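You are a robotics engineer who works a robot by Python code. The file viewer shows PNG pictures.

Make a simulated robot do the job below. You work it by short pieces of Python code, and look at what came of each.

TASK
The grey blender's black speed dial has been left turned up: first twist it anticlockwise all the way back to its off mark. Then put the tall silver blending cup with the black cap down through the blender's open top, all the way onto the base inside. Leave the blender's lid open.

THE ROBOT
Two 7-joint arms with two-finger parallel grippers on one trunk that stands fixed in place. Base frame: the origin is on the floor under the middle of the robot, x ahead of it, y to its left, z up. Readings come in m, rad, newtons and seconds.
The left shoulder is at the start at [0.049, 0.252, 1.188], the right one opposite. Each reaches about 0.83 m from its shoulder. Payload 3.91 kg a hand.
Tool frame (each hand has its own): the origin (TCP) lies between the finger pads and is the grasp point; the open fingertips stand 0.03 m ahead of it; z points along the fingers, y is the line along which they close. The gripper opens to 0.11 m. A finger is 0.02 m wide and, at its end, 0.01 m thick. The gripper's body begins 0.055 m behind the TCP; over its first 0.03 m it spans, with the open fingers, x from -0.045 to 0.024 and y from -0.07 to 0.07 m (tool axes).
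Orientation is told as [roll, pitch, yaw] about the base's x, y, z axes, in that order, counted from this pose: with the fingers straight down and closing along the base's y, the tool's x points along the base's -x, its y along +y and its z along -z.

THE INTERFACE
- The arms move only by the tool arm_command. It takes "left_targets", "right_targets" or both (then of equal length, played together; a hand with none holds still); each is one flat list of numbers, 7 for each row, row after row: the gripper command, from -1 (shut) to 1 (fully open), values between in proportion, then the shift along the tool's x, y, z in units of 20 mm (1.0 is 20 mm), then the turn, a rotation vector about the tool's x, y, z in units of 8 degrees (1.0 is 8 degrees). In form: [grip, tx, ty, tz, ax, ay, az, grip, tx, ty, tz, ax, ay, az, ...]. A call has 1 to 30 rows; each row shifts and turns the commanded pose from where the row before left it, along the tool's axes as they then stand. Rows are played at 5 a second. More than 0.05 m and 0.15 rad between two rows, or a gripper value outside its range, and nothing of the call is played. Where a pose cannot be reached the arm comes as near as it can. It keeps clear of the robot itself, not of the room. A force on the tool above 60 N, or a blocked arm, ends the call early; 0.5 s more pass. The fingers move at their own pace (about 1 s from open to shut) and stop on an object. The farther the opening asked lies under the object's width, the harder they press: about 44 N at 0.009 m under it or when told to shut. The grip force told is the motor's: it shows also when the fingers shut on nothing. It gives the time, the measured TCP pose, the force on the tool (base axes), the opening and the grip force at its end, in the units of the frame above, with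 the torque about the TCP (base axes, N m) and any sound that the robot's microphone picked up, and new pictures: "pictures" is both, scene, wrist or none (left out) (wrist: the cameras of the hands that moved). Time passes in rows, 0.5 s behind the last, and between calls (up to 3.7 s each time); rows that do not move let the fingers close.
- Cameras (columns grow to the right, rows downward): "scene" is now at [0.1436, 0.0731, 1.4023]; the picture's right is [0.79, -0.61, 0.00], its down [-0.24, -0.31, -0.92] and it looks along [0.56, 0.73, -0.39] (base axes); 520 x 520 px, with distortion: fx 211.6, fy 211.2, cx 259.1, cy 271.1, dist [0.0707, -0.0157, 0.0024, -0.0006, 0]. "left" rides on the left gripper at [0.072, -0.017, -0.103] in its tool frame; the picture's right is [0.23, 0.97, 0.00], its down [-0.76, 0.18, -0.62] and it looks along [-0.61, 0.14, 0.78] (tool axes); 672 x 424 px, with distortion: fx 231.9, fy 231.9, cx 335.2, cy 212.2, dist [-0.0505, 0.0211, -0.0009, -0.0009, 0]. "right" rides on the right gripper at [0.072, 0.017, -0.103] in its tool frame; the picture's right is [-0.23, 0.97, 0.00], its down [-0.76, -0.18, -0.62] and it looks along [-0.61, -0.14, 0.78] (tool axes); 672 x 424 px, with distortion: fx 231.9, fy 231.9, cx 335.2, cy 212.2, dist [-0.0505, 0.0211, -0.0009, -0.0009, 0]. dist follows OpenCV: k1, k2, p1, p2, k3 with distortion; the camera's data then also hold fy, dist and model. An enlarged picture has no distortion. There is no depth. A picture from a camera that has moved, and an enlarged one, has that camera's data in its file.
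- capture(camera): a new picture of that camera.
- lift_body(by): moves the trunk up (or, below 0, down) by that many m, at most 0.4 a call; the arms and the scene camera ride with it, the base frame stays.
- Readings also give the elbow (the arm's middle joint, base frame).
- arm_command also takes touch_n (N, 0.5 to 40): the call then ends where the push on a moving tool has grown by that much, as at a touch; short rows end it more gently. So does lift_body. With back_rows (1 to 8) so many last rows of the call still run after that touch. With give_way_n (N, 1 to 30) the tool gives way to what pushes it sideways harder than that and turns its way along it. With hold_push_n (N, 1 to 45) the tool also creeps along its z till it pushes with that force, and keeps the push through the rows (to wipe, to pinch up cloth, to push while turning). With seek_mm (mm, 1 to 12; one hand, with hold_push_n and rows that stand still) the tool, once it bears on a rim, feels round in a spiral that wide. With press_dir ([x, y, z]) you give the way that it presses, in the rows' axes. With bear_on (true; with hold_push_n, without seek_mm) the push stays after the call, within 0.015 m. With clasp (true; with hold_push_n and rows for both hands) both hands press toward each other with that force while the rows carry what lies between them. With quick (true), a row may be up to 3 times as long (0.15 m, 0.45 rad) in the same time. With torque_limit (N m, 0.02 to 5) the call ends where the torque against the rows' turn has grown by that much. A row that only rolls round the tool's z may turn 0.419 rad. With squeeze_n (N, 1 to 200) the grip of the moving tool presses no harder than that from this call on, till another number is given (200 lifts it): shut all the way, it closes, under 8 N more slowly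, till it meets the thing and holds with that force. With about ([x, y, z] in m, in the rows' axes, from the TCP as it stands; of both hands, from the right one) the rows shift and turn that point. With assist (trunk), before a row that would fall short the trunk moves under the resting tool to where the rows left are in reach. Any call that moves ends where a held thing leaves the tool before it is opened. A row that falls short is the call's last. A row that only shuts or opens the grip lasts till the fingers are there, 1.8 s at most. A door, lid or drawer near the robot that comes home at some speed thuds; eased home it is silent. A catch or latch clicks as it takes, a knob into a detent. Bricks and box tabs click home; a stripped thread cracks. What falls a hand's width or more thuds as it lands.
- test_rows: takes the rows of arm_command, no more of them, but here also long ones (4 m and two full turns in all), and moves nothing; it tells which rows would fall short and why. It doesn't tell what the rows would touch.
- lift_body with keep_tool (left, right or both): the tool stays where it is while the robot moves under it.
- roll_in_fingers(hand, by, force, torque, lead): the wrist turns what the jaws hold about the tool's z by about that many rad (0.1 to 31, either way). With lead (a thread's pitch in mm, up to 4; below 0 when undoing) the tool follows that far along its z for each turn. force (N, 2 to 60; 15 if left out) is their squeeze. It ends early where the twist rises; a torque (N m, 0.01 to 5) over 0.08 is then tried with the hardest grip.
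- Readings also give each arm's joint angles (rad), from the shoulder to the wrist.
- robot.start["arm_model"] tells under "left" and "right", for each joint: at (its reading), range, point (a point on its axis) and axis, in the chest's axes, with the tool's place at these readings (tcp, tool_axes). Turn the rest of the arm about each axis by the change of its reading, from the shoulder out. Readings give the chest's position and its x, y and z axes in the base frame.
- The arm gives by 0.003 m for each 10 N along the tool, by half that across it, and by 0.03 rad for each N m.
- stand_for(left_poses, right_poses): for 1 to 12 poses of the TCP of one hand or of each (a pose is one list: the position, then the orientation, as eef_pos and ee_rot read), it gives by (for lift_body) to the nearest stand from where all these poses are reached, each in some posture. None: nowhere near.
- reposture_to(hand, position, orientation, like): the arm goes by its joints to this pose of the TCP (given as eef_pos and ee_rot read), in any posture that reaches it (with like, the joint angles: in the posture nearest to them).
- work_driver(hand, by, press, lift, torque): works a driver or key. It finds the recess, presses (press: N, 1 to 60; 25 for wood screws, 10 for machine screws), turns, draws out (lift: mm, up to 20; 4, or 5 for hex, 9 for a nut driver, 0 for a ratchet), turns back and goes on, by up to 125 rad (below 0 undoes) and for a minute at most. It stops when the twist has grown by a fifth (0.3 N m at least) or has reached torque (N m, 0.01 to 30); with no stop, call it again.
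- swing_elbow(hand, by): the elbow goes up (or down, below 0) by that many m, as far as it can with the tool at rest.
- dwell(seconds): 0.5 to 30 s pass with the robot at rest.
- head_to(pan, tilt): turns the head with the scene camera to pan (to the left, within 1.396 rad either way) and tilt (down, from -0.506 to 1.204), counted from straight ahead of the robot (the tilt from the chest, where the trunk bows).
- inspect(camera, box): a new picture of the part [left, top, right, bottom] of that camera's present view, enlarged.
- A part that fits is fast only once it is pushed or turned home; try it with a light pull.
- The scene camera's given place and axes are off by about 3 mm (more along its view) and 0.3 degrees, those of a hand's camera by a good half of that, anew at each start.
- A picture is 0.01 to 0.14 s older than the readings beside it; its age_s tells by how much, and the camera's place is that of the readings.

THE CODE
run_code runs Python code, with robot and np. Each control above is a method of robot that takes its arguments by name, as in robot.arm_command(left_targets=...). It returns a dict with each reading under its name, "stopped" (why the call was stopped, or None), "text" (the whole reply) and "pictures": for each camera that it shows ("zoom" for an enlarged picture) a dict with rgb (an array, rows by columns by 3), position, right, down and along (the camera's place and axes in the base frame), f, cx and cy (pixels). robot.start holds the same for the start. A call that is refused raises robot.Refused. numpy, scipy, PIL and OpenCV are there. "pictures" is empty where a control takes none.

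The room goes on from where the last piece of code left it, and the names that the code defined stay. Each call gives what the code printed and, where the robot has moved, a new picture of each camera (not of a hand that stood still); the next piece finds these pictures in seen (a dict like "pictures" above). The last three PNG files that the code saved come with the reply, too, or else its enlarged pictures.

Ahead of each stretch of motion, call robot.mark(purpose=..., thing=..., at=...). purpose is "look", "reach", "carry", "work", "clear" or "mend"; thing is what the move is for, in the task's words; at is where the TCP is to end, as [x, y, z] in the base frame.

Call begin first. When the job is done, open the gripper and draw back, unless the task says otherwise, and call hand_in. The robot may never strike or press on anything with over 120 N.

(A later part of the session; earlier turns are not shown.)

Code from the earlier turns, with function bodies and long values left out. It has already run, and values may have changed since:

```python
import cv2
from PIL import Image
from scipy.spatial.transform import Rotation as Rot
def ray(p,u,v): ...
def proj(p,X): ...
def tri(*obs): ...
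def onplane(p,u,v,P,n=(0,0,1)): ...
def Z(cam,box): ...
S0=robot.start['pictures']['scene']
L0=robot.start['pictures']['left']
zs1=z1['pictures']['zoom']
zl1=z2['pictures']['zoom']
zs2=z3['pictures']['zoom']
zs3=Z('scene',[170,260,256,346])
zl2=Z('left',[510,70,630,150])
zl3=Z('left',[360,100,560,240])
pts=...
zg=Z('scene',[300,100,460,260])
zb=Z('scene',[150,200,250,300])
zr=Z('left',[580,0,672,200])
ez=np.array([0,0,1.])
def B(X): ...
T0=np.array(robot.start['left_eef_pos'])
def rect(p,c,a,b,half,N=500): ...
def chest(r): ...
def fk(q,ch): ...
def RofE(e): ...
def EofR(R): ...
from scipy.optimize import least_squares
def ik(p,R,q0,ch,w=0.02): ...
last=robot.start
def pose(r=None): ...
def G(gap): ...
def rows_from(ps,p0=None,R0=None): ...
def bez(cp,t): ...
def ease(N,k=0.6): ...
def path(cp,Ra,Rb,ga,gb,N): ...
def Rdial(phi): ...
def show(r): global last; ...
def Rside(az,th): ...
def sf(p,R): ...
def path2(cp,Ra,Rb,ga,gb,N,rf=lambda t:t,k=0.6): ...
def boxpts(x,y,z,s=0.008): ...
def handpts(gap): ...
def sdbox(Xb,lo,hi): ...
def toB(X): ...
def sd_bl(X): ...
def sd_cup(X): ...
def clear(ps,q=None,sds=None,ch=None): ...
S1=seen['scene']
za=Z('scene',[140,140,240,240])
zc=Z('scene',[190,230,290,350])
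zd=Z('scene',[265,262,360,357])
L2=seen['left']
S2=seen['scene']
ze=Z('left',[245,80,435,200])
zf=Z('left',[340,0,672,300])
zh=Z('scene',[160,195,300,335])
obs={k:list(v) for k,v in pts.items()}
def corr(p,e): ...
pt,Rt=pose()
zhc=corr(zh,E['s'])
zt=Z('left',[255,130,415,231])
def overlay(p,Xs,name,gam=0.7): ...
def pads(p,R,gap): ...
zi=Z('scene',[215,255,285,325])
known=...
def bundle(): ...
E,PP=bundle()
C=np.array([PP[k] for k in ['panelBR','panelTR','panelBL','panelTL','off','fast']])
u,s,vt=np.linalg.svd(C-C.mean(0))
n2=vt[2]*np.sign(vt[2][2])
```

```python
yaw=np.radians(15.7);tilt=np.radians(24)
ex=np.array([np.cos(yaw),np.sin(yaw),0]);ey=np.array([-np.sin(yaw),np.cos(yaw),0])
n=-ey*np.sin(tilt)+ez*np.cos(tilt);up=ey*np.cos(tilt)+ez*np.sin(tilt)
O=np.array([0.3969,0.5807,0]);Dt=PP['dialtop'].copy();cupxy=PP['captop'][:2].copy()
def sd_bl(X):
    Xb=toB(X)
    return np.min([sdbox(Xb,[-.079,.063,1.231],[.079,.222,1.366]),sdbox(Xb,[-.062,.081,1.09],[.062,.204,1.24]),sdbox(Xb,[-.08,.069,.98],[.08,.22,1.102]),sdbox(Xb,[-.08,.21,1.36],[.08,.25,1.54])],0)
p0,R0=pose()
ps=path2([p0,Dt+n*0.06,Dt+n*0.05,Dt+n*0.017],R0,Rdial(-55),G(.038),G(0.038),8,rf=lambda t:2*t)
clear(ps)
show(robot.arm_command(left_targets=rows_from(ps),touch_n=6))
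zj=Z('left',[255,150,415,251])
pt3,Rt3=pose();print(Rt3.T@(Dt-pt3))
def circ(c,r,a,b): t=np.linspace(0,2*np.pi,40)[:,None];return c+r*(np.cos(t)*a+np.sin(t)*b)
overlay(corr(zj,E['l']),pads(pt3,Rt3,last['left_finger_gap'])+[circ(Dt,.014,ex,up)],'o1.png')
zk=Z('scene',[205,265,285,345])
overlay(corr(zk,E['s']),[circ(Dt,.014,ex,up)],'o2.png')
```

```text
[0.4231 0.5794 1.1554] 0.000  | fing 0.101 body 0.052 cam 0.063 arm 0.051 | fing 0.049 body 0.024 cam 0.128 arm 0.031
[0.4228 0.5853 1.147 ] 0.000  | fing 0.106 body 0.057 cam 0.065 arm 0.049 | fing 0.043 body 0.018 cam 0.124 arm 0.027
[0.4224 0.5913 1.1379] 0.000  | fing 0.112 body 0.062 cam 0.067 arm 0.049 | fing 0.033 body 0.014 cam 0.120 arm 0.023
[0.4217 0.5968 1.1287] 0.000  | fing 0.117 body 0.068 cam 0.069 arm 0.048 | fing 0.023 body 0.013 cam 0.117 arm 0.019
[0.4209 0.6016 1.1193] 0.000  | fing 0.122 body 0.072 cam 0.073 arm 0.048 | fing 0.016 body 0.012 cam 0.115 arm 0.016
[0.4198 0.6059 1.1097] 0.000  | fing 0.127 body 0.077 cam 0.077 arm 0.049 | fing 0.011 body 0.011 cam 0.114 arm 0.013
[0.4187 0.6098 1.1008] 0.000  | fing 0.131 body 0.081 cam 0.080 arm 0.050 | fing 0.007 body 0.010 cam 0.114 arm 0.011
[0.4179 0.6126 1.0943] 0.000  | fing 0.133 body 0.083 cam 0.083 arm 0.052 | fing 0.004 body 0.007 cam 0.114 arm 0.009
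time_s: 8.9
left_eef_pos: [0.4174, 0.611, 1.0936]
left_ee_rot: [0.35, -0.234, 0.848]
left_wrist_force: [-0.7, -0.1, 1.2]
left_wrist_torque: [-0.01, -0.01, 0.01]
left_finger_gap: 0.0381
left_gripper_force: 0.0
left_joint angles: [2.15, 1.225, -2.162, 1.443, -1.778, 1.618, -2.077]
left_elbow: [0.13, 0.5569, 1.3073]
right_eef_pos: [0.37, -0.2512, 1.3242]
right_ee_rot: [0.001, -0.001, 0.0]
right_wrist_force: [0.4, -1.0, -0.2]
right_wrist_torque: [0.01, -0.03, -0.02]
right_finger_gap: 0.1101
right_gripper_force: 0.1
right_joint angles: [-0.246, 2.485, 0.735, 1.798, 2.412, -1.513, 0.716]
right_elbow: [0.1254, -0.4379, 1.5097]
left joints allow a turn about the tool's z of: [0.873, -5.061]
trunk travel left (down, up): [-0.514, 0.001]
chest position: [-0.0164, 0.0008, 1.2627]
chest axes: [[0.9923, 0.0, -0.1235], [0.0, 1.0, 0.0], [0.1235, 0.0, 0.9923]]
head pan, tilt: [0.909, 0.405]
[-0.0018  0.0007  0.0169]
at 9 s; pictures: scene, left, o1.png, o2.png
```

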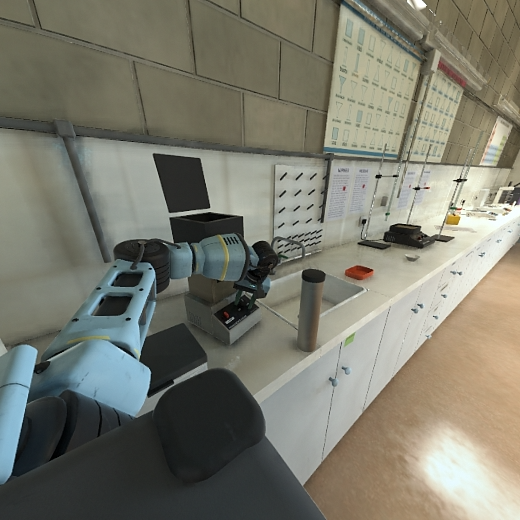

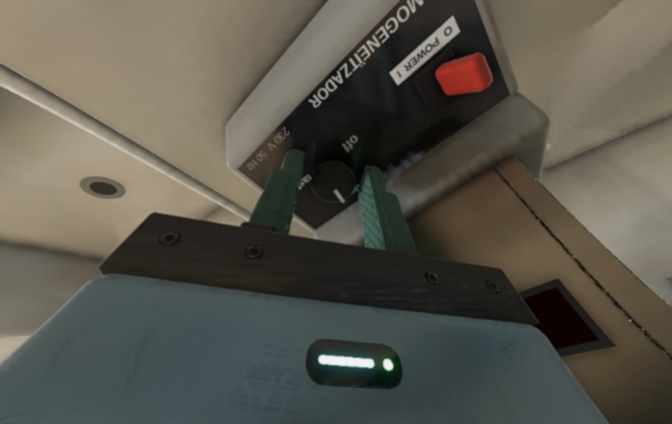

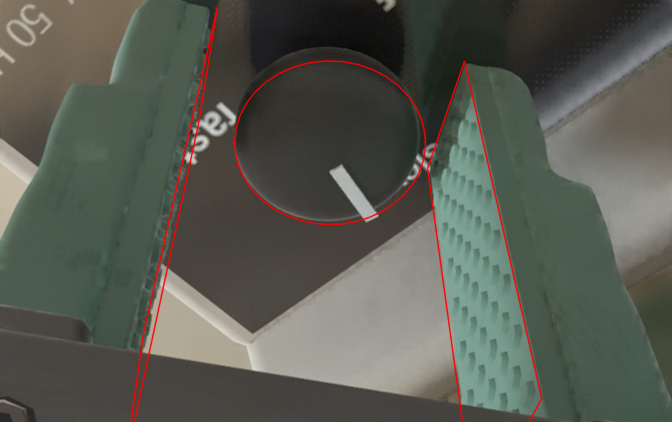

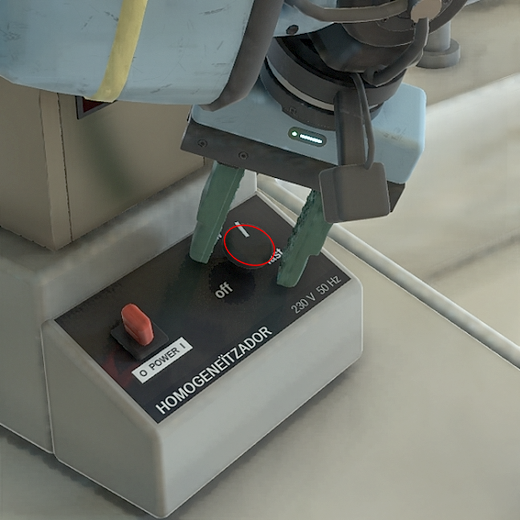

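```python
ztop=Z('scene',[160,180,250,270]);ztop['cam']='s';L3=seen['left'];L3['cam']='l'
Image.fromarray((255*(ztop['rgb']/255.)**.55).astype(np.uint8)).resize((1040,1040),Image.BICUBIC).save('top.png')
robot.mark(purpose='work',thing="blender's black speed dial",at=[float(x) for x in Dt+n*0.017])
r=robot.arm_command(left_targets=[-1,-0.05,0.025,0,0,0,0]+[-1,0,0,0,0,0,0],squeeze_n=20)
print(r['left_finger_gap'],r['left_gripper_force'],r['left_wrist_force'],r['left_wrist_torque'],r['left_eef_pos'],r['stopped']);last=r
if 0.022<r['left_finger_gap']<0.031 and r['left_gripper_force']>10:
    rows=[]
    for a in [5]+[9]*11+[6,5]+[4]*8: rows+=[-1,0,0,0,0,0,-a/8]
    show(robot.arm_command(left_targets=rows,torque_limit=0.25))
    print('turned',np.degrees(Rot.from_matrix(Rt3.T@pose()[1]).as_rotvec()))
    zj2=Z('left',[255,120,415,221])
    Image.fromarray(rect(corr(zj2,E['l']),Dt,ex,up,.035)).save('o1.png')
```

```text
0.0276 18.0 [0.5, 0.1, 0.5] [0.08, 0.12, 0.07] [0.4184, 0.6136, 1.0939] None
time_s: 13.7
left_eef_pos: [0.4194, 0.6142, 1.0951]
left_ee_rot: [-0.388, -0.152, 3.057]
left_wrist_force: [0.7, 1.8, 0.8]
left_wrist_torque: [-0.08, -0.03, 0.07]
left_finger_gap: 0.0277
left_gripper_force: 18.9
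left_joint angles: [2.075, 1.239, -2.059, 1.431, -1.808, 1.641, 0.047]
left_elbow: [0.1339, 0.559, 1.2998]
right_eef_pos: [0.3705, -0.2508, 1.3239]
right_ee_rot: [0.001, 0.0, 0.0]
right_wrist_force: [-0.2, -0.5, -0.3]
right_wrist_torque: [-0.02, -0.03, -0.04]
right_finger_gap: 0.1101
right_gripper_force: 0.0
right_joint angles: [-0.251, 2.487, 0.733, 1.796, 2.412, -1.511, 0.714]
right_elbow: [0.1254, -0.4379, 1.5097]
left joints allow a turn about the tool's z of: [2.967, -2.967]
trunk travel left (down, up): [-0.513, 0.001]
chest position: [-0.0167, 0.0012, 1.2631]
chest axes: [[0.9927, 0.0, -0.121], [0.0, 1.0, -0.0003], [0.121, 0.0003, 0.9927]]
head pan, tilt: [0.909, 0.405]
stopped in row 18 (left hand): the torque grew by the amount asked; the commanded pose is now the measured one
turned [   0.311     0.2472 -122.5291]
at 14 s; pictures: scene, left, top.png, o1.png
```

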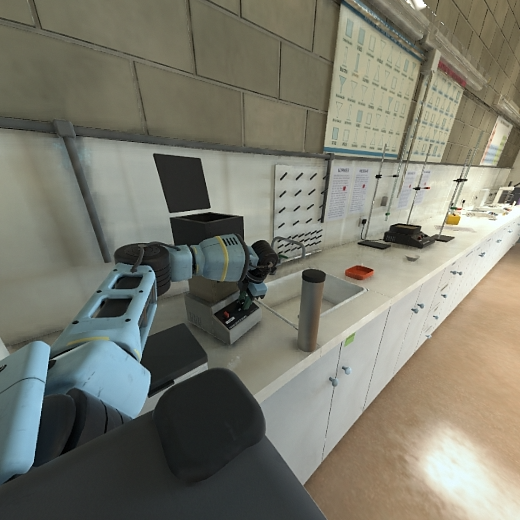

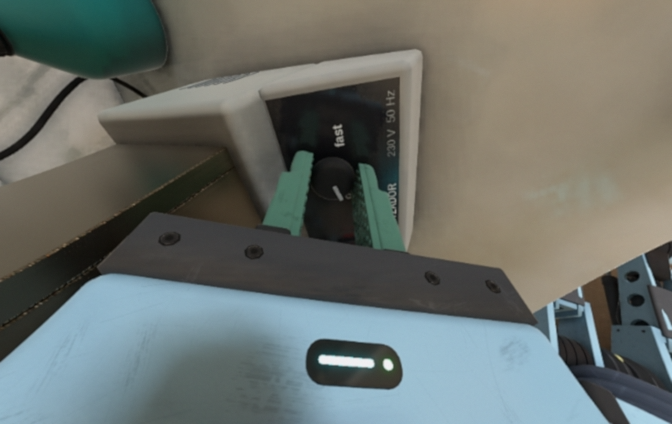

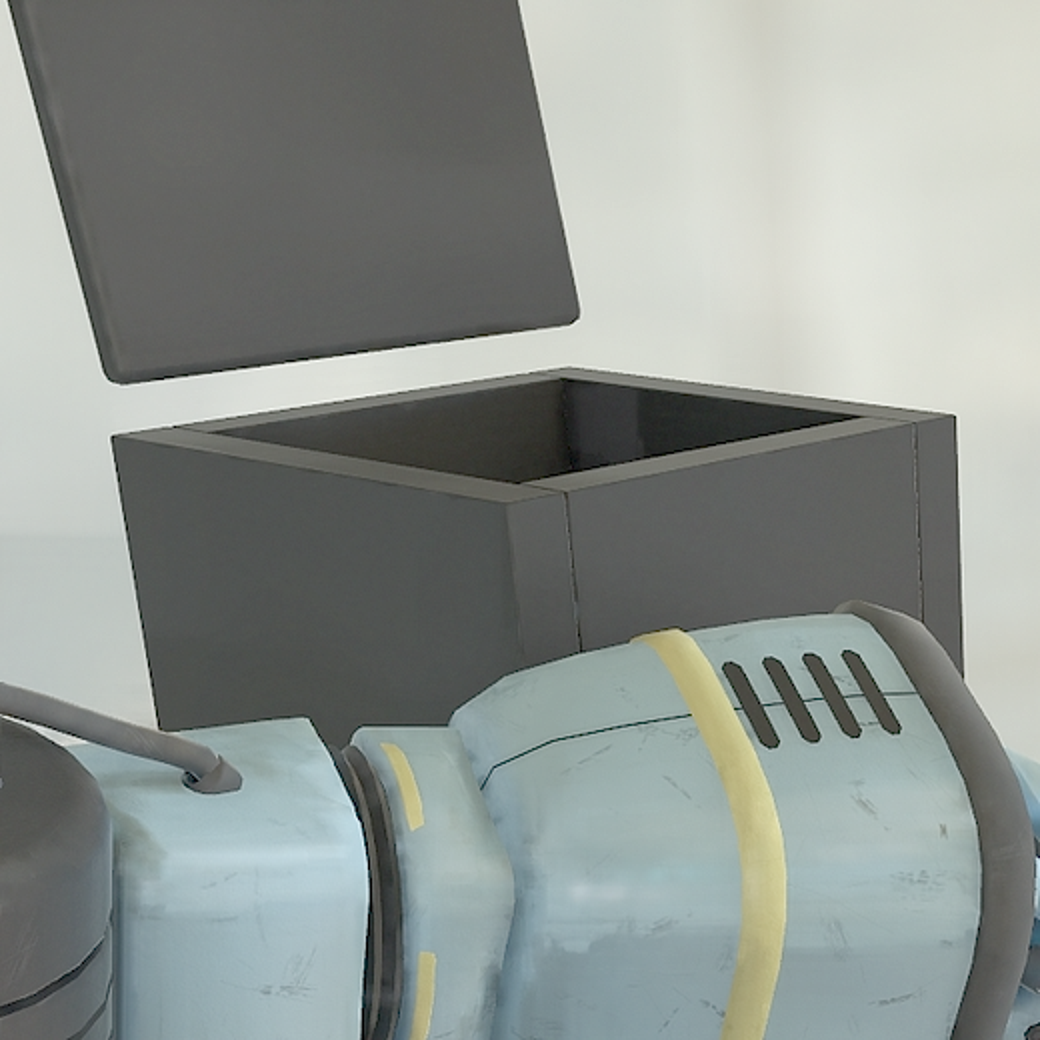

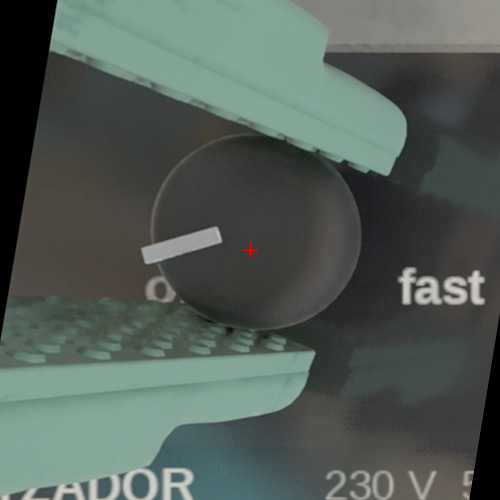

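```python
zt_=corr(ztop,E['s'])
oc={'BL':(111,436),'BR':(566,367),'FR':(957,415),'FL':(506,503)};ic={'BL':(213,432),'BR':(562,379),'FR':(867,417),'FL':(520,484)}
print('FL on front plane',B(onplane(zt_,506/2,503/2,O+ey*0.063,ey)))
for z in (1.362,1.366,1.37):
    print(z,[B(onplane(zt_,u/2,v/2,z))[:2] for u,v in oc.values()],[B(onplane(zt_,u/2,v/2,z))[:2] for u,v in ic.values()])
for k,o in {'lidTL':((zs2,57,63),(za,71,72)),'lidTR':((zs2,210,92),(za,309,92)),'boxBL':((zs2,110,260),(za,147,401)),'lidBL':((zs2,108,243),(za,145,375))}.items():
    X,e=tri(*[(corr(p,E['s']),u,v) for p,u,v in o]);print(k,X,B(X),e)
for k in ('colFL','colFR','boxFLB'):print(k,B(PP[k]))
X_=np.array([1.,0,0]);Y_=np.array([0,1.,0])
cc=[circ(np.r_[cupxy,z],r,X_,Y_) for z,r in ((1.2374,.0315),(1.219,.0315),(.9827,.03))]
overlay(corr(zd,E['s']),cc,'o1.png');overlay(corr(zl3,E['l']),cc,'o2.png');overlay(corr(zs1,E['s']),cc,'o3.png')
```

```text
FL on front plane [-0.0814  0.063   1.3659]
1.362 [array([-0.0707,  0.238 ]), array([0.0911, 0.2389]), array([0.0939, 0.0773]), array([-0.0683,  0.0792])] [array([-0.0503,  0.2216]), array([0.0729, 0.2202]), array([0.0759, 0.0955]), array([-0.0503,  0.0952])]
1.366 [array([-0.084,  0.216]), array([0.072 , 0.2168]), array([0.0748, 0.0609]), array([-0.0817,  0.0626])] [array([-0.0643,  0.2001]), array([0.0545, 0.1987]), array([0.0575, 0.0784]), array([-0.0644,  0.0781])]
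1.37 [array([-0.0974,  0.1939]), array([0.053 , 0.1947]), array([0.0557, 0.0444]), array([-0.0951,  0.0461])] [array([-0.0784,  0.1785]), array([0.0361, 0.1772]), array([0.039 , 0.0613]), array([-0.0784,  0.0611])]
lidTL [0.2553 0.7991 1.5347] [-0.0772  0.2486  1.5347] [0.0001, 0.0001]
lidTR [0.409  0.8425 1.5348] [0.0825 0.2488 1.5348] [0.0, 0.0]
boxBL [0.2608 0.7787 1.3636] [-0.0774  0.2275  1.3636] [0.0003, 0.0003]
lidBL [0.2609 0.7729 1.3796] [-0.0789  0.2218  1.3796] [0.0003, 0.0003]
colFL [-0.0613  0.0851  1.1002]
colFR [0.061  0.0822 1.1028]
boxFLB [-0.0785  0.064   1.2311]
at 14 s; pictures: o1.png, o2.png, o3.png
```

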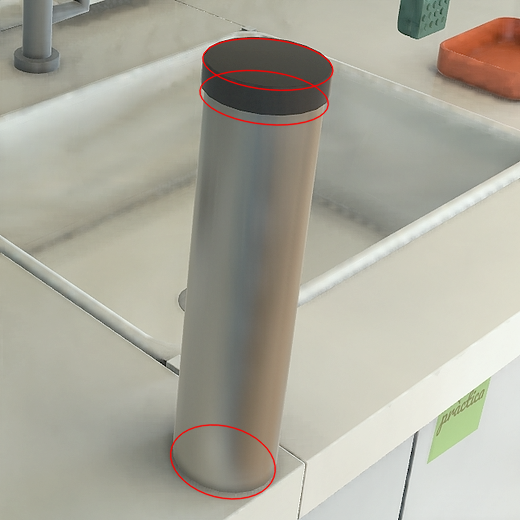

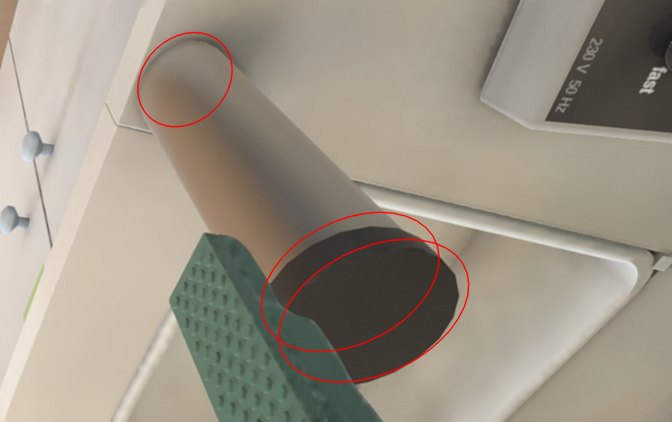

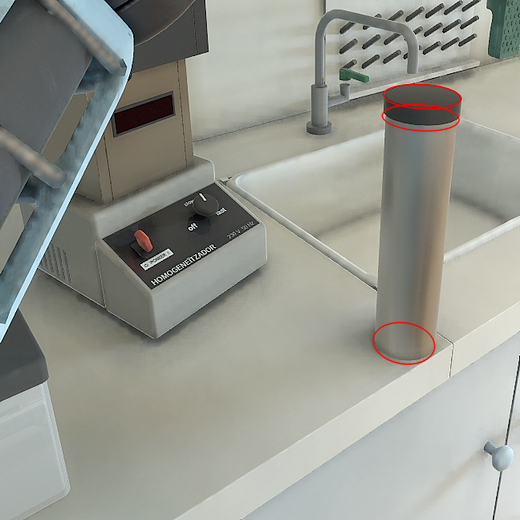

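```python
zm=Z('scene',[215,245,295,325])
Hc=O+ey*0.142;TH=53;sG=0.017;LC=0.2455
cupxy=np.array([0.512,0.409]);gc=np.r_[cupxy,1.2305]
def sd_cup(X):
    q=np.stack([np.linalg.norm(X[:,:2]-cupxy,axis=1)-.0315,X[:,2]-1.238],1)
    return np.linalg.norm(np.maximum(q,0),axis=1)+np.minimum(q.max(1),0)
def sd_bl(X):
    Xb=toB(X)-[0,.142,0]
    box=np.maximum(sdbox(Xb,[-.079,-.079,1.231],[.079,.079,1.365]),-sdbox(Xb,[-.061,-.061,1],[.061,.061,2]))
    col=np.maximum(sdbox(Xb,[-.061,-.061,1.09],[.061,.061,1.235]),-sdbox(Xb,[-.05,-.05,0],[.05,.05,2]))
    return np.min([box,col,sdbox(Xb,[-.08,-.073,.98],[.08,.08,1.101]),sdbox(Xb,[-.08,.075,1.375],[.08,.11,1.46]),sdbox(Xb,[-.08,.085,1.46],[.08,.11,1.536])],0)
Rg=Rside(30,TH);pg=gc-sG*Rg[:,2];preg=pg-0.065*Rg[:,2]
p0,R0=pose()
psA=[(p0,R0,G(.04)),(p0+n*.012,R0,G(.04)),(p0+n*.035,R0,G(.04))]
psB=path2([p0+n*.035,p0+n*.16+[-.015,0,0.02],[0.42,0.44,1.35],preg],R0,Rg,G(.04),G(.095),13,rf=lambda t:(t-.1)/.9,k=0.2)
q=clear(psA+psB+[(pg,Rg,G(.095))]);print(q)
def cup_pose(bot,az,al,azt=52.6):
    # cup bottom centre at bot; top leaning by al toward the shoulder
    a=np.radians(azt);T=Rot.from_rotvec(np.radians(al)*np.array([np.sin(a),-np.cos(a),0])).as_matrix()
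    R=T@Rside(az,TH);g=np.array(bot)+T@[0,0,LC]
    return g-sG*R[:,2],R,-1
key=[cup_pose(np.r_[cupxy,1.03],30,0),cup_pose([.47,.45,1.25],40,5),cup_pose([.42,.55,1.39],50,10),cup_pose(Hc+[0,0,1.39],60,14),cup_pose(Hc+[0,0,1.34],65,10),cup_pose(Hc+[0,0,1.29],70,5),cup_pose(Hc+[0,0,1.24],75,1),cup_pose(Hc+[0,0,1.18],85,0),cup_pose(Hc+[0,0,1.101],95,0)]
ch1=chest(last)
for p,R,g in key:
    q,e1,e2=ik(p,R,q,ch1);J=fk(q,ch1)[2];print(p,q,'%.4f'%e1,J[3],'%.3f'%np.linalg.norm(J[5]-J[1]))
clear([(p,R,G(.075)) for p,R,g in key])
print(robot.test_rows(left_targets=rows_from(psA+psB+[(pg,Rg,G(.095))]+key))['text'])
```

```text
[0.4194 0.6142 1.0951] 0.000  | fing 0.137 body 0.089 cam 0.103 arm 0.057 | fing 0.001 body 0.008 cam 0.071 arm 0.006
[0.4207 0.6095 1.1061] 0.000  | fing 0.132 body 0.084 cam 0.098 arm 0.056 | fing 0.006 body 0.012 cam 0.071 arm 0.009
[0.4233 0.6005 1.1271] 0.000  | fing 0.123 body 0.075 cam 0.090 arm 0.057 | fing 0.019 body 0.011 cam 0.074 arm 0.015
[0.423  0.5902 1.1526] 0.000  | fing 0.113 body 0.067 cam 0.083 arm 0.065 | fing 0.036 body 0.014 cam 0.082 arm 0.021
[0.4228 0.5774 1.179 ] 0.000  | fing 0.102 body 0.061 cam 0.085 arm 0.082 | fing 0.046 body 0.025 cam 0.090 arm 0.028
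[0.4229 0.5621 1.2052] 0.000  | fing 0.090 body 0.062 cam 0.090 arm 0.104 | fing 0.048 body 0.038 cam 0.098 arm 0.034
[0.4233 0.5447 1.2304] 0.000  | fing 0.082 body 0.059 cam 0.103 arm 0.126 | fing 0.059 body 0.053 cam 0.109 arm 0.043
[0.4243 0.5256 1.2534] 0.000  | fing 0.071 body 0.067 cam 0.121 arm 0.147 | fing 0.074 body 0.070 cam 0.121 arm 0.055
[0.4261 0.5053 1.2734] 0.000  | fing 0.056 body 0.082 cam 0.140 arm 0.166 | fing 0.092 body 0.090 cam 0.136 arm 0.067
[0.4289 0.4845 1.2898] 0.000  | fing 0.043 body 0.099 cam 0.156 arm 0.181 | fing 0.111 body 0.110 cam 0.155 arm 0.079
[0.4328 0.464  1.3018] 0.000  | fing 0.036 body 0.113 cam 0.169 arm 0.193 | fing 0.130 body 0.131 cam 0.173 arm 0.088
[0.438  0.4443 1.3093] 0.000  | fing 0.039 body 0.123 cam 0.178 arm 0.199 | fing 0.149 body 0.153 cam 0.190 arm 0.096
[0.4444 0.4261 1.312 ] 0.000  | fing 0.041 body 0.129 cam 0.183 arm 0.200 | fing 0.166 body 0.171 cam 0.204 arm 0.100
[0.4519 0.4098 1.3103] 0.000  | fing 0.042 body 0.129 cam 0.183 arm 0.198 | fing 0.181 body 0.186 cam 0.216 arm 0.103
[0.4603 0.3958 1.3047] 0.000  | fing 0.041 body 0.124 cam 0.178 arm 0.191 | fing 0.195 body 0.200 cam 0.226 arm 0.103
[0.4693 0.3843 1.296 ] 0.000  | fing 0.041 body 0.115 cam 0.170 arm 0.182 | fing 0.206 body 0.213 cam 0.232 arm 0.102
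[0.5031 0.4039 1.2441] 0.000  | fing 0.016 body 0.050 cam 0.115 arm 0.118 | fing 0.197 body 0.203 cam 0.214 arm 0.089
[ 2.2251  1.0829 -1.8353  1.851  -1.8934  1.506   1.2562]
[0.5031 0.4039 1.2891] [ 2.2881  1.0464 -1.7982  1.7821 -1.8315  1.571   1.194 ] 0.0000 [0.1658 0.5267 1.3627] 0.449
[0.4485 0.4255 1.5072] [ 2.6249  0.8277 -1.7242  1.3915 -1.7737  1.9334  1.0068] 0.0000 [0.154  0.4783 1.4563] 0.530
[0.3862 0.5065 1.6434] [ 2.842   0.6359 -1.8222  0.8419 -1.9401  1.9726  0.6335] 0.0000 [0.1264 0.4276 1.5177] 0.609
[0.3155 0.659  1.6389] [ 2.9605  0.8115 -1.9287  0.7461 -2.1218  1.8385  0.4545] 0.0000 [0.0875 0.4753 1.4956] 0.618
[0.3269 0.6725 1.5934] [ 2.9182  0.8955 -1.9483  0.8485 -2.1262  1.8822  0.5829] 0.0000 [0.0912 0.4956 1.4731] 0.608
[0.3413 0.6899 1.5472] [ 2.846   0.9366 -1.9675  0.8462 -2.1161  1.8987  0.6674] 0.0000 [0.1026 0.505  1.4566] 0.608
[0.3531 0.7039 1.4989] [ 2.7744  0.9884 -1.9858  0.8729 -2.1054  1.9103  0.7672] 0.0000 [0.1105 0.5161 1.4368] 0.606
[0.3576 0.7072 1.4391] [ 2.7102  1.0893 -2.0145  1.0355 -2.1281  1.9566  1.0182] 0.0000 [0.1077 0.5357 1.4054] 0.586
[0.3594 0.7072 1.3601] [ 2.619   1.2094 -2.0497  1.2189 -2.1359  1.98    1.3083] 0.0000 [0.0998 0.5552 1.3663] 0.559
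[0.5031 0.4039 1.2891] 0.000  | fing 0.022 body 0.086 cam 0.160 arm 0.157 | fing 0.206 body 0.203 cam 0.221 arm 0.092
[0.4485 0.4255 1.5072] 0.000  | fing 0.239 body 0.292 cam 0.379 arm 0.317 | fing 0.210 body 0.252 cam 0.318 arm 0.157
[0.3862 0.5065 1.6434] 0.000  | fing 0.386 body 0.422 cam 0.525 arm 0.384 | fing 0.257 body 0.305 cam 0.349 arm 0.236
[0.3155 0.659  1.6389] 0.000  | fing 0.451 body 0.453 cam 0.571 arm 0.407 | fing 0.112 body 0.184 cam 0.241 arm 0.224
[0.3269 0.6725 1.5934] 0.000  | fing 0.418 body 0.416 cam 0.534 arm 0.395 | fing 0.079 body 0.149 cam 0.197 arm 0.197
[0.3413 0.6899 1.5472] 0.000  | fing 0.390 body 0.382 cam 0.501 arm 0.377 | fing 0.056 body 0.110 cam 0.152 arm 0.169
[0.3531 0.7039 1.4989] 0.000  | fing 0.364 body 0.348 cam 0.468 arm 0.356 | fing 0.044 body 0.081 cam 0.111 arm 0.137
[0.3576 0.7072 1.4391] 0.000  | fing 0.333 body 0.305 cam 0.423 arm 0.325 | fing 0.043 body 0.086 cam 0.071 arm 0.096
[0.3594 0.7072 1.3601] 0.000  | fing 0.293 body 0.258 cam 0.369 arm 0.272 | fing 0.003 body 0.014 cam 0.067 arm 0.041
every row is in reach
at 14 s; pictures: scene, 250_zoom.png
```

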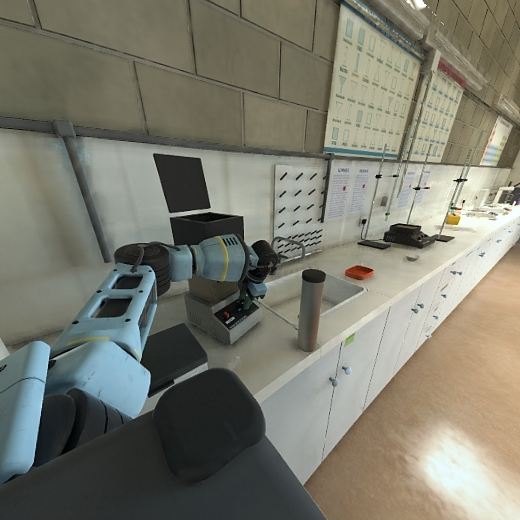

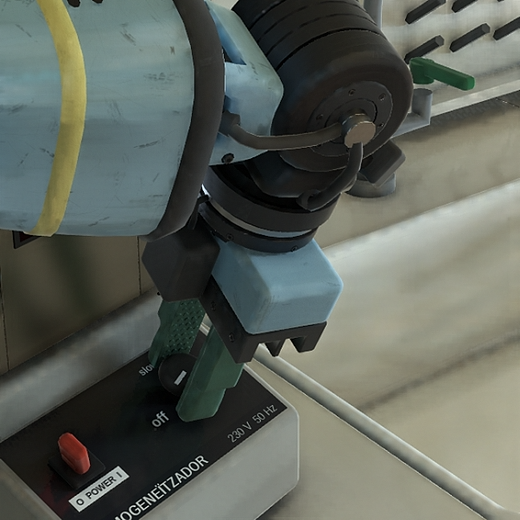

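```python
robot.mark(purpose='clear',thing="blender's black speed dial",at=[float(x) for x in p0+n*.035])
r=robot.arm_command(left_targets=rows_from([(p0,R0,G(.037)),(p0+n*.012,R0,G(.037)),(p0+n*.035,R0,G(.037))]),squeeze_n=200);last=r;print(r['stopped'],r['left_finger_gap'],r['left_wrist_force'])
zn=Z('left',[265,110,405,198])
Image.fromarray(np.hstack([rect(corr(zn,E['l']),Dt,ex,up,.035),rect(corr(Z('scene',[205,280,270,345]),E['s']),Dt,ex,up,.035)])).save('o1.png')
if not r['stopped']:
    robot.mark(purpose='reach',thing="tall silver blending cup with the black cap",at=[float(x) for x in pg])
    show(robot.arm_command(left_targets=rows_from(psB,p0+n*.035,R0)))
    zo=Z('left',[225,80,455,225]);zp=Z('scene',[270,230,350,310])
    cc=[circ(np.r_[cupxy,z],r,X_,Y_) for z,r in ((1.237,.0312),(1.224,.0312))]
    overlay(corr(zo,E['l']),cc,'o2.png');overlay(corr(zp,E['s']),cc+pads(*pose(),last['left_finger_gap']),'o3.png')
```

```text
None 0.0365 [0.7, -0.5, 0.1]
time_s: 18.2
left_eef_pos: [0.4666, 0.383, 1.2949]
left_ee_rot: [-0.003, 0.648, -2.627]
left_wrist_force: [-0.7, -0.1, 0.7]
left_wrist_torque: [0.02, -0.02, 0.01]
left_finger_gap: 0.0948
left_gripper_force: 0.1
left_joint angles: [2.306, 1.086, -1.737, 1.923, -1.812, 1.662, 1.267]
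left_elbow: [0.1552, 0.5327, 1.3574]
right_eef_pos: [0.3699, -0.251, 1.3244]
right_ee_rot: [0.001, -0.001, 0.0]
right_wrist_force: [-0.2, -0.7, -0.1]
right_wrist_torque: [0.0, -0.03, 0.04]
right_finger_gap: 0.1101
right_gripper_force: 0.0
right_joint angles: [-0.244, 2.485, 0.735, 1.798, 2.412, -1.513, 0.716]
right_elbow: [0.1218, -0.4417, 1.5072]
left joints allow a turn about the tool's z of: [4.189, -1.745]
trunk travel left (down, up): [-0.513, 0.001]
chest position: [-0.0161, 0.001, 1.2624]
chest axes: [[0.9921, 0.0, -0.1253], [0.0, 1.0, -0.0001], [0.1253, 0.0001, 0.9921]]
head pan, tilt: [0.909, 0.405]
at 18 s; pictures: scene, left, o1.png, o2.png, o3.png
```

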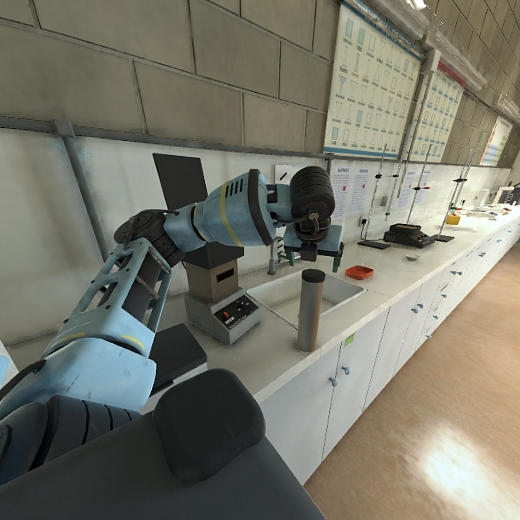

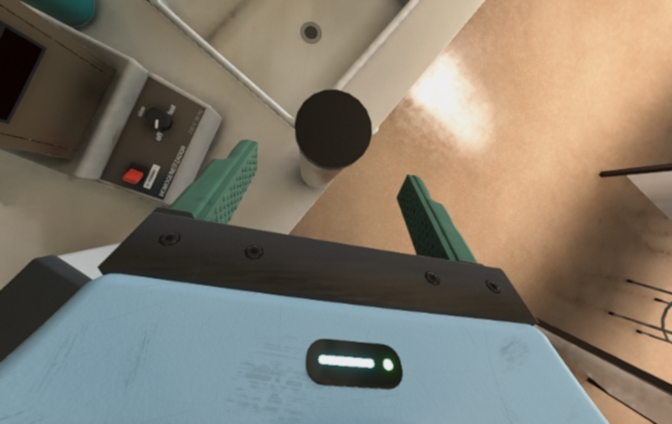

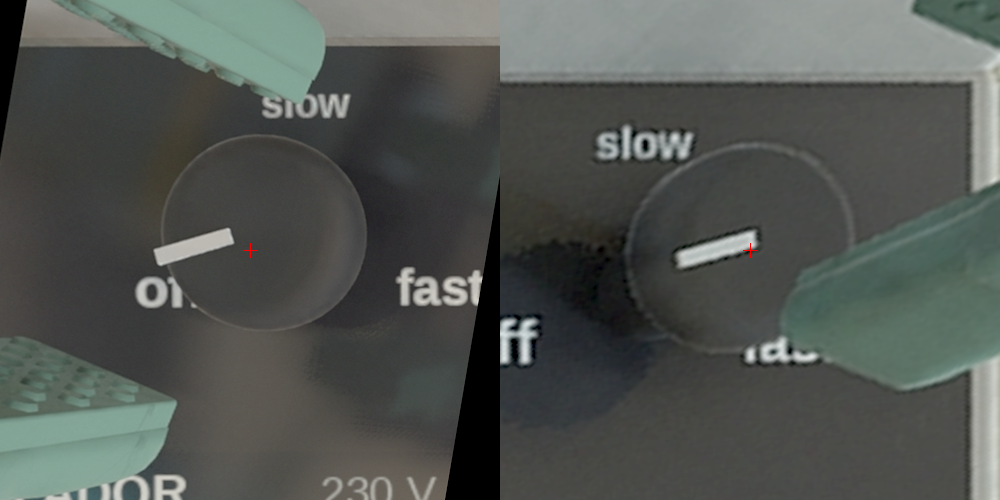

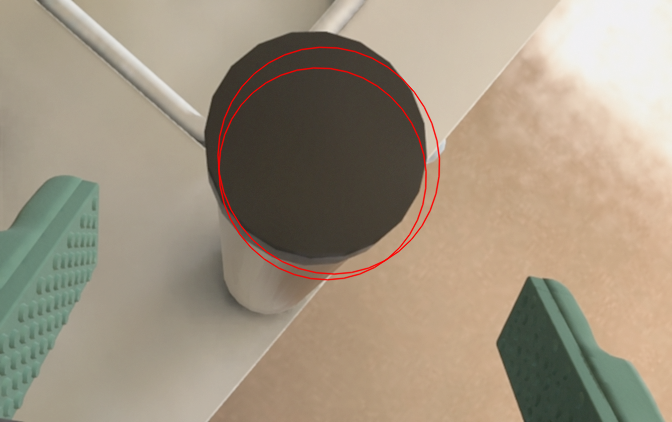

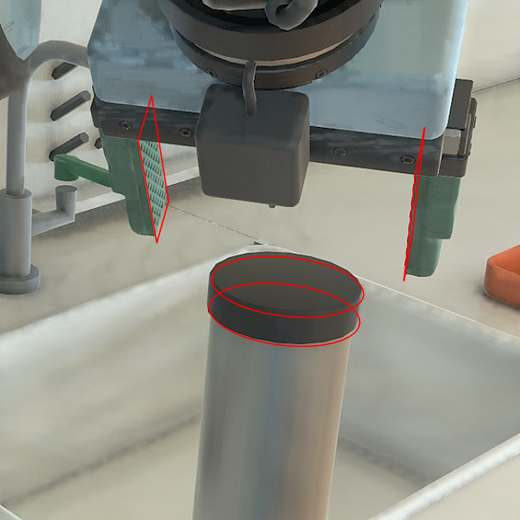

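```python
print(tri((corr(zo,E['l']),316,144),(corr(zp,E['s']),286,281)))
print(tri((corr(zo,E['l']),316,144),(corr(zl3,E['l']),368,314)))
print(tri((zo,316,144),(zl3,368,314)))
for z in (1.235,1.237,1.239):
    a=[onplane(corr(zo,E['l']),*uv,z) for uv in [(316,144),(205,140),(426,148),(310,31),(322,258)]];print(z,a[0],np.linalg.norm(a[1]-a[2]),np.linalg.norm(a[3]-a[4]))
zq=Z('left',[60,40,240,215])
zq2=Z('scene',[180,235,270,345])
```

```text
(array([0.5142, 0.4136, 1.2366]), [0.002, 0.002])
(array([0.5155, 0.4156, 1.2307]), [0.0006, 0.0006])
(array([0.5176, 0.4185, 1.2246]), [0.0009, 0.0009])
1.235 [0.5134 0.4153 1.235 ] 0.06252555102565141 0.06282292273309747
1.237 [0.5127 0.4151 1.237 ] 0.06185388191622277 0.06214805916337809
1.239 [0.5121 0.4149 1.239 ] 0.06118221280679416 0.06147319559365875
at 18 s; pictures: 260_zoom.png, 261_zoom.png
```

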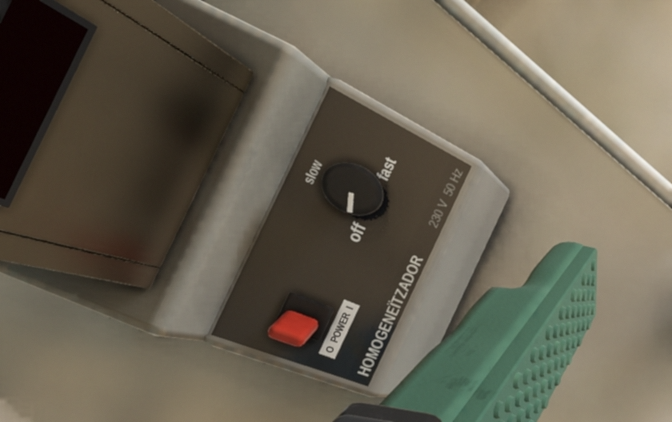

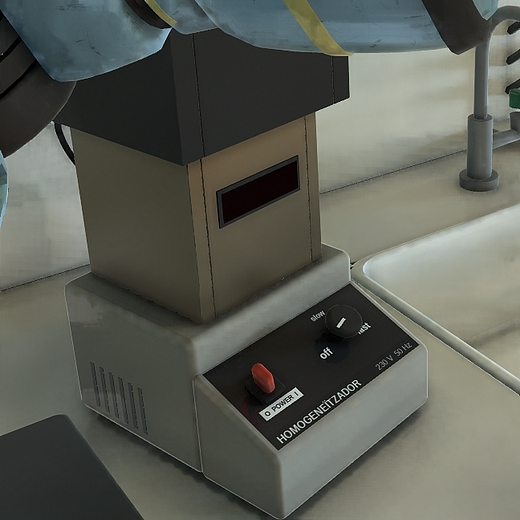

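```python
cupxy=np.array([0.5135,0.4148]);gc=np.r_[cupxy,1.229];sG=0.016
pg=gc-sG*Rg[:,2]
p0,R0=pose()
ps=path2([p0,pg-0.03*Rg[:,2],pg],R0,Rg,G(.095),G(.08),6)
show(robot.arm_command(left_targets=rows_from(ps)))
zo2=Z('left',[225,110,455,255]);zp2=Z('scene',[275,240,355,320])
cc=[circ(np.r_[cupxy,z],r,X_,Y_) for z,r in ((1.236,.0312),(1.223,.0312))]
pd_=pads(*pose(),last['left_finger_gap'])
overlay(corr(zo2,E['l']),cc+pd_,'o2.png');overlay(corr(zp2,E['s']),cc+pd_,'o3.png')
print(pg,pose()[1].T@(gc-pose()[0]))
```

```text
time_s: 19.8
left_eef_pos: [0.5051, 0.4107, 1.2421]
left_ee_rot: [0.001, 0.647, -2.618]
left_wrist_force: [-0.4, -0.2, 0.2]
left_wrist_torque: [0.0, 0.01, 0.01]
left_finger_gap: 0.0817
left_gripper_force: 0.1
left_joint angles: [2.182, 1.103, -1.777, 1.843, -1.913, 1.518, 1.227]
left_elbow: [0.1629, 0.5349, 1.3359]
right_eef_pos: [0.3701, -0.2512, 1.3242]
right_ee_rot: [0.001, -0.001, 0.0]
right_wrist_force: [-1.1, 0.0, 0.6]
right_wrist_torque: [0.0, 0.03, 0.03]
right_finger_gap: 0.1101
right_gripper_force: 0.1
right_joint angles: [-0.244, 2.485, 0.735, 1.798, 2.412, -1.513, 0.716]
right_elbow: [0.1218, -0.4417, 1.5072]
left joints allow a turn about the tool's z of: [4.189, -1.745]
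trunk travel left (down, up): [-0.513, 0.001]
chest position: [-0.0164, -0.0007, 1.261]
chest axes: [[0.9921, 0.0, -0.1255], [0.0, 1.0, 0.0], [0.1255, 0.0, 0.9921]]
head pan, tilt: [0.909, 0.405]
[0.5052 0.41   1.2418] [-0.0005  0.0006  0.0161]
at 20 s; pictures: scene, left, o2.png, o3.png
```

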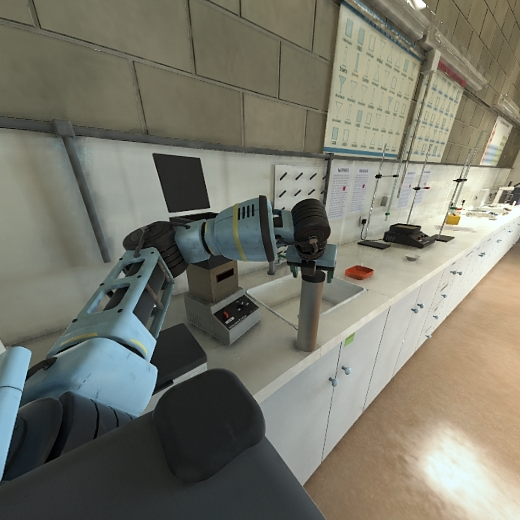

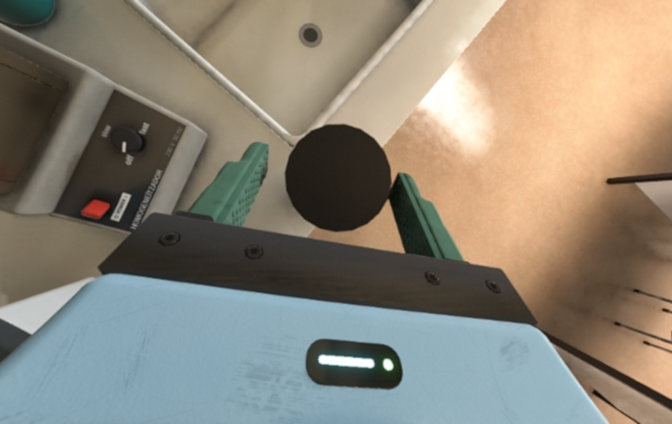

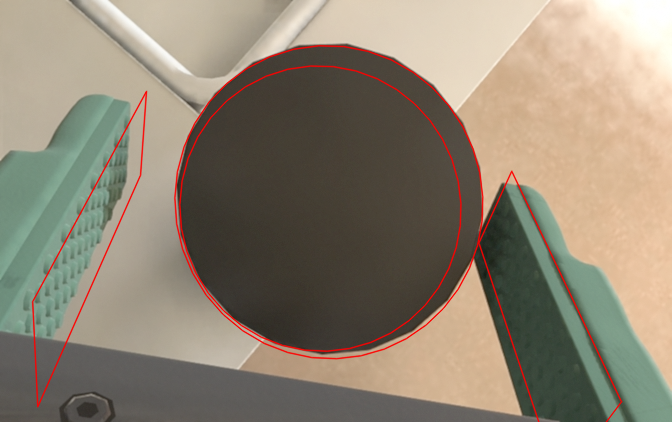

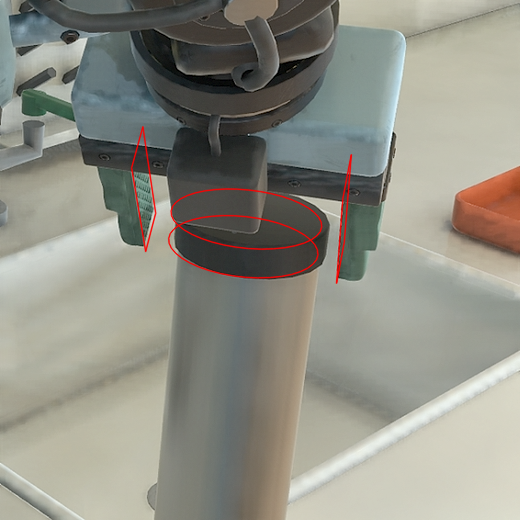

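```python
def toolcam(p):
    q=dict(p);A=Rt.T@np.column_stack([ze['right'],ze['down'],ze['along']])
    q['position']=Rt.T@(ze['position']-pt);q['right'],q['down'],q['along']=A.T;return corr(q,E['l'])
tc=toolcam(zo2);vt_=Rg.T@ez
print([onplane(tc,*uv,np.array([0,0,.03])) for uv in [(130,100),(502,183)]])
ct=onplane(tc,330,198,np.array([0,0,sG])+vt_*.007,vt_)-vt_*.007;print('cap in tool',ct)
sh_=np.clip(ct-[0,0,sG],-.003,.003)
show(robot.arm_command(left_targets=[G(.07),sh_[0]/.02,sh_[1]/.02,0,0,0,0]+[-1,0,0,0,0,0,0]*2))
zo3=Z('left',[225,110,455,255]);zp3=Z('scene',[265,255,365,355])
```

```text
[array([ 0.0098, -0.0418,  0.03  ]), array([0.0091, 0.0416, 0.03  ])]
cap in tool [0.0023 0.0017 0.0177]
time_s: 20.8
left_eef_pos: [0.5073, 0.4104, 1.2438]
left_ee_rot: [-0.003, 0.646, -2.62]
left_wrist_force: [-0.7, -0.1, 0.6]
left_mean force: [-0.22, -0.64, -0.27]
left_wrist_torque: [0.01, 0.02, -0.01]
left_finger_gap: 0.0632
left_gripper_force: 43.5
left_joint angles: [2.18, 1.091, -1.775, 1.829, -1.911, 1.52, 1.223]
left_elbow: [0.1665, 0.5336, 1.337]
right_eef_pos: [0.3701, -0.2512, 1.3242]
right_ee_rot: [0.001, -0.001, 0.0]
right_wrist_force: [0.7, 0.4, 0.5]
right_mean force: [0.07, 0.0, 0.07]
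right_wrist_torque: [-0.01, 0.01, 0.0]
right_finger_gap: 0.1101
right_gripper_force: 0.0
right_joint angles: [-0.244, 2.485, 0.735, 1.798, 2.412, -1.513, 0.716]
right_elbow: [0.1218, -0.4417, 1.5072]
left joints allow a turn about the tool's z of: [4.189, -1.745]
trunk travel left (down, up): [-0.513, 0.001]
chest position: [-0.0165, -0.0008, 1.261]
chest axes: [[0.9921, 0.0, -0.1255], [0.0, 1.0, 0.0], [0.1255, 0.0, 0.9921]]
head pan, tilt: [0.909, 0.405]
at 21 s; pictures: scene, left, 267_zoom.png, 268_zoom.png
```

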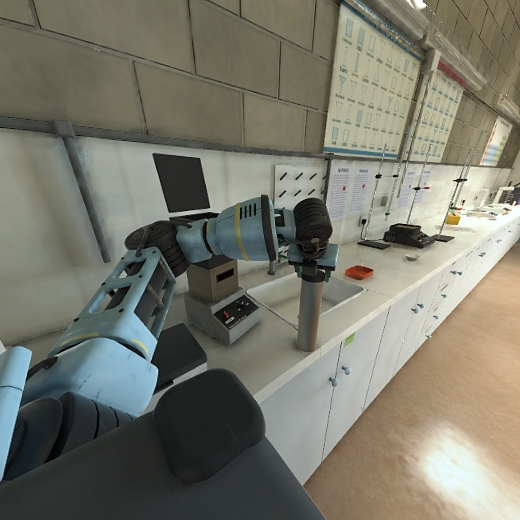

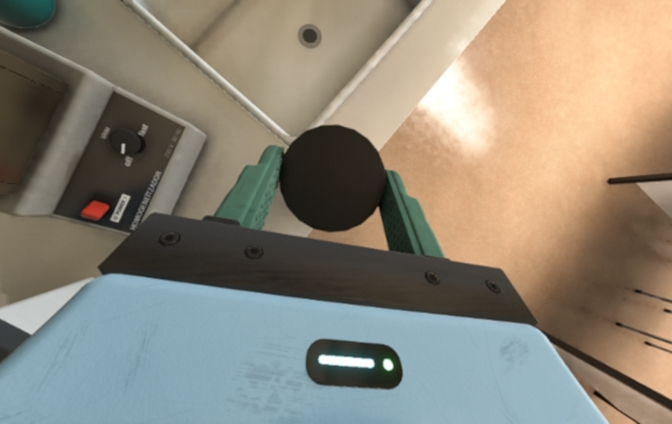

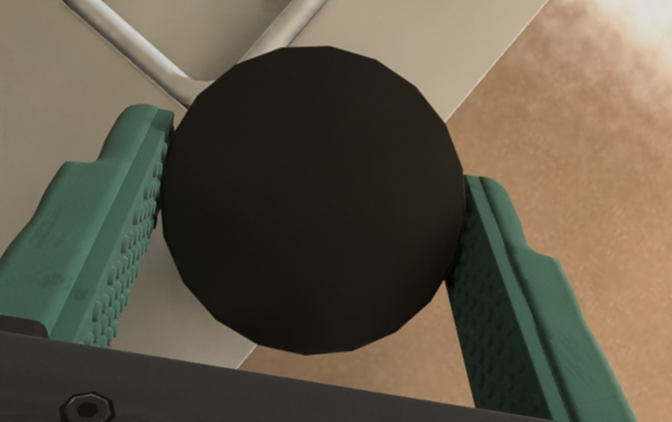

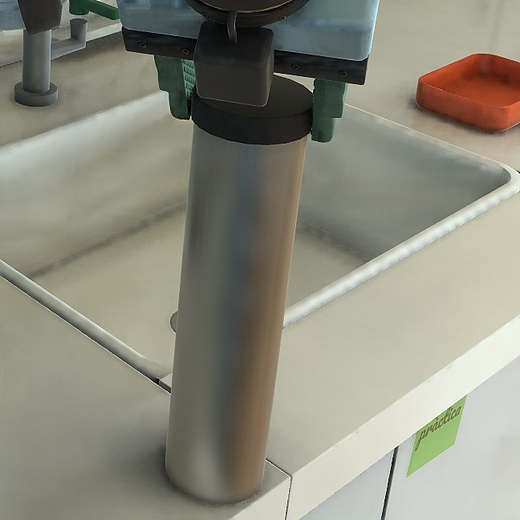

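```python
sG=0.0175;LC=0.245
p0,R0=pose();b0=p0+sG*R0[:,2]-[0,0,LC];print(b0)
pf=cup_pose(Hc+[0,0,1.101],104,0)
robot.mark(purpose='carry',thing="tall silver blending cup with the black cap",at=[float(x) for x in pf[0]])
b1=b0+[-0.002,0.003,0.04]
ps1=[cup_pose(b0+(b1-b0)*t,30,0) for t in (0.2,0.55,1)]
b2=O+ey*(-0.012)+ex*0.005+[0,0,1.40]
ps2=[cup_pose(bez([b1,b1+[-0.02,0.02,0.22],b2+[0.035,-0.09,0.0],b2],t),30+22*t,11*t**2.5) for t in ease(19)]
print(robot.test_rows(left_targets=rows_from(ps1+ps2))['text'])
show(robot.arm_command(left_targets=rows_from(ps1)))
zp4=Z('scene',[255,235,375,355]);zo4=Z('left',[225,110,455,255])
```

```text
[0.5164 0.4157 0.9848]
every row is in reach
time_s: 21.8
left_eef_pos: [0.5043, 0.4139, 1.2847]
left_ee_rot: [0.006, 0.644, -2.614]
left_wrist_force: [-0.5, -0.6, -3.8]
left_wrist_torque: [-0.03, 0.04, -0.01]
left_finger_gap: 0.0632
left_gripper_force: 43.7
left_joint angles: [2.264, 1.072, -1.763, 1.775, -1.847, 1.571, 1.166]
left_elbow: [0.1624, 0.5276, 1.3528]
right_eef_pos: [0.3702, -0.251, 1.3242]
right_ee_rot: [0.001, -0.001, 0.0]
right_wrist_force: [-0.6, 0.7, -0.7]
right_wrist_torque: [0.0, 0.01, 0.0]
right_finger_gap: 0.1101
right_gripper_force: 0.0
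right_joint angles: [-0.241, 2.484, 0.737, 1.799, 2.414, -1.515, 0.717]
right_elbow: [0.1218, -0.4417, 1.5072]
left joints allow a turn about the tool's z of: [4.189, -1.745]
trunk travel left (down, up): [-0.513, 0.001]
chest position: [-0.0152, 0.0005, 1.2612]
chest axes: [[0.9918, 0.0, -0.1279], [0.0, 1.0, -0.0001], [0.1279, 0.0001, 0.9918]]
head pan, tilt: [0.909, 0.405]
at 22 s; pictures: scene, left, 272_zoom.png, 273_zoom.png
```

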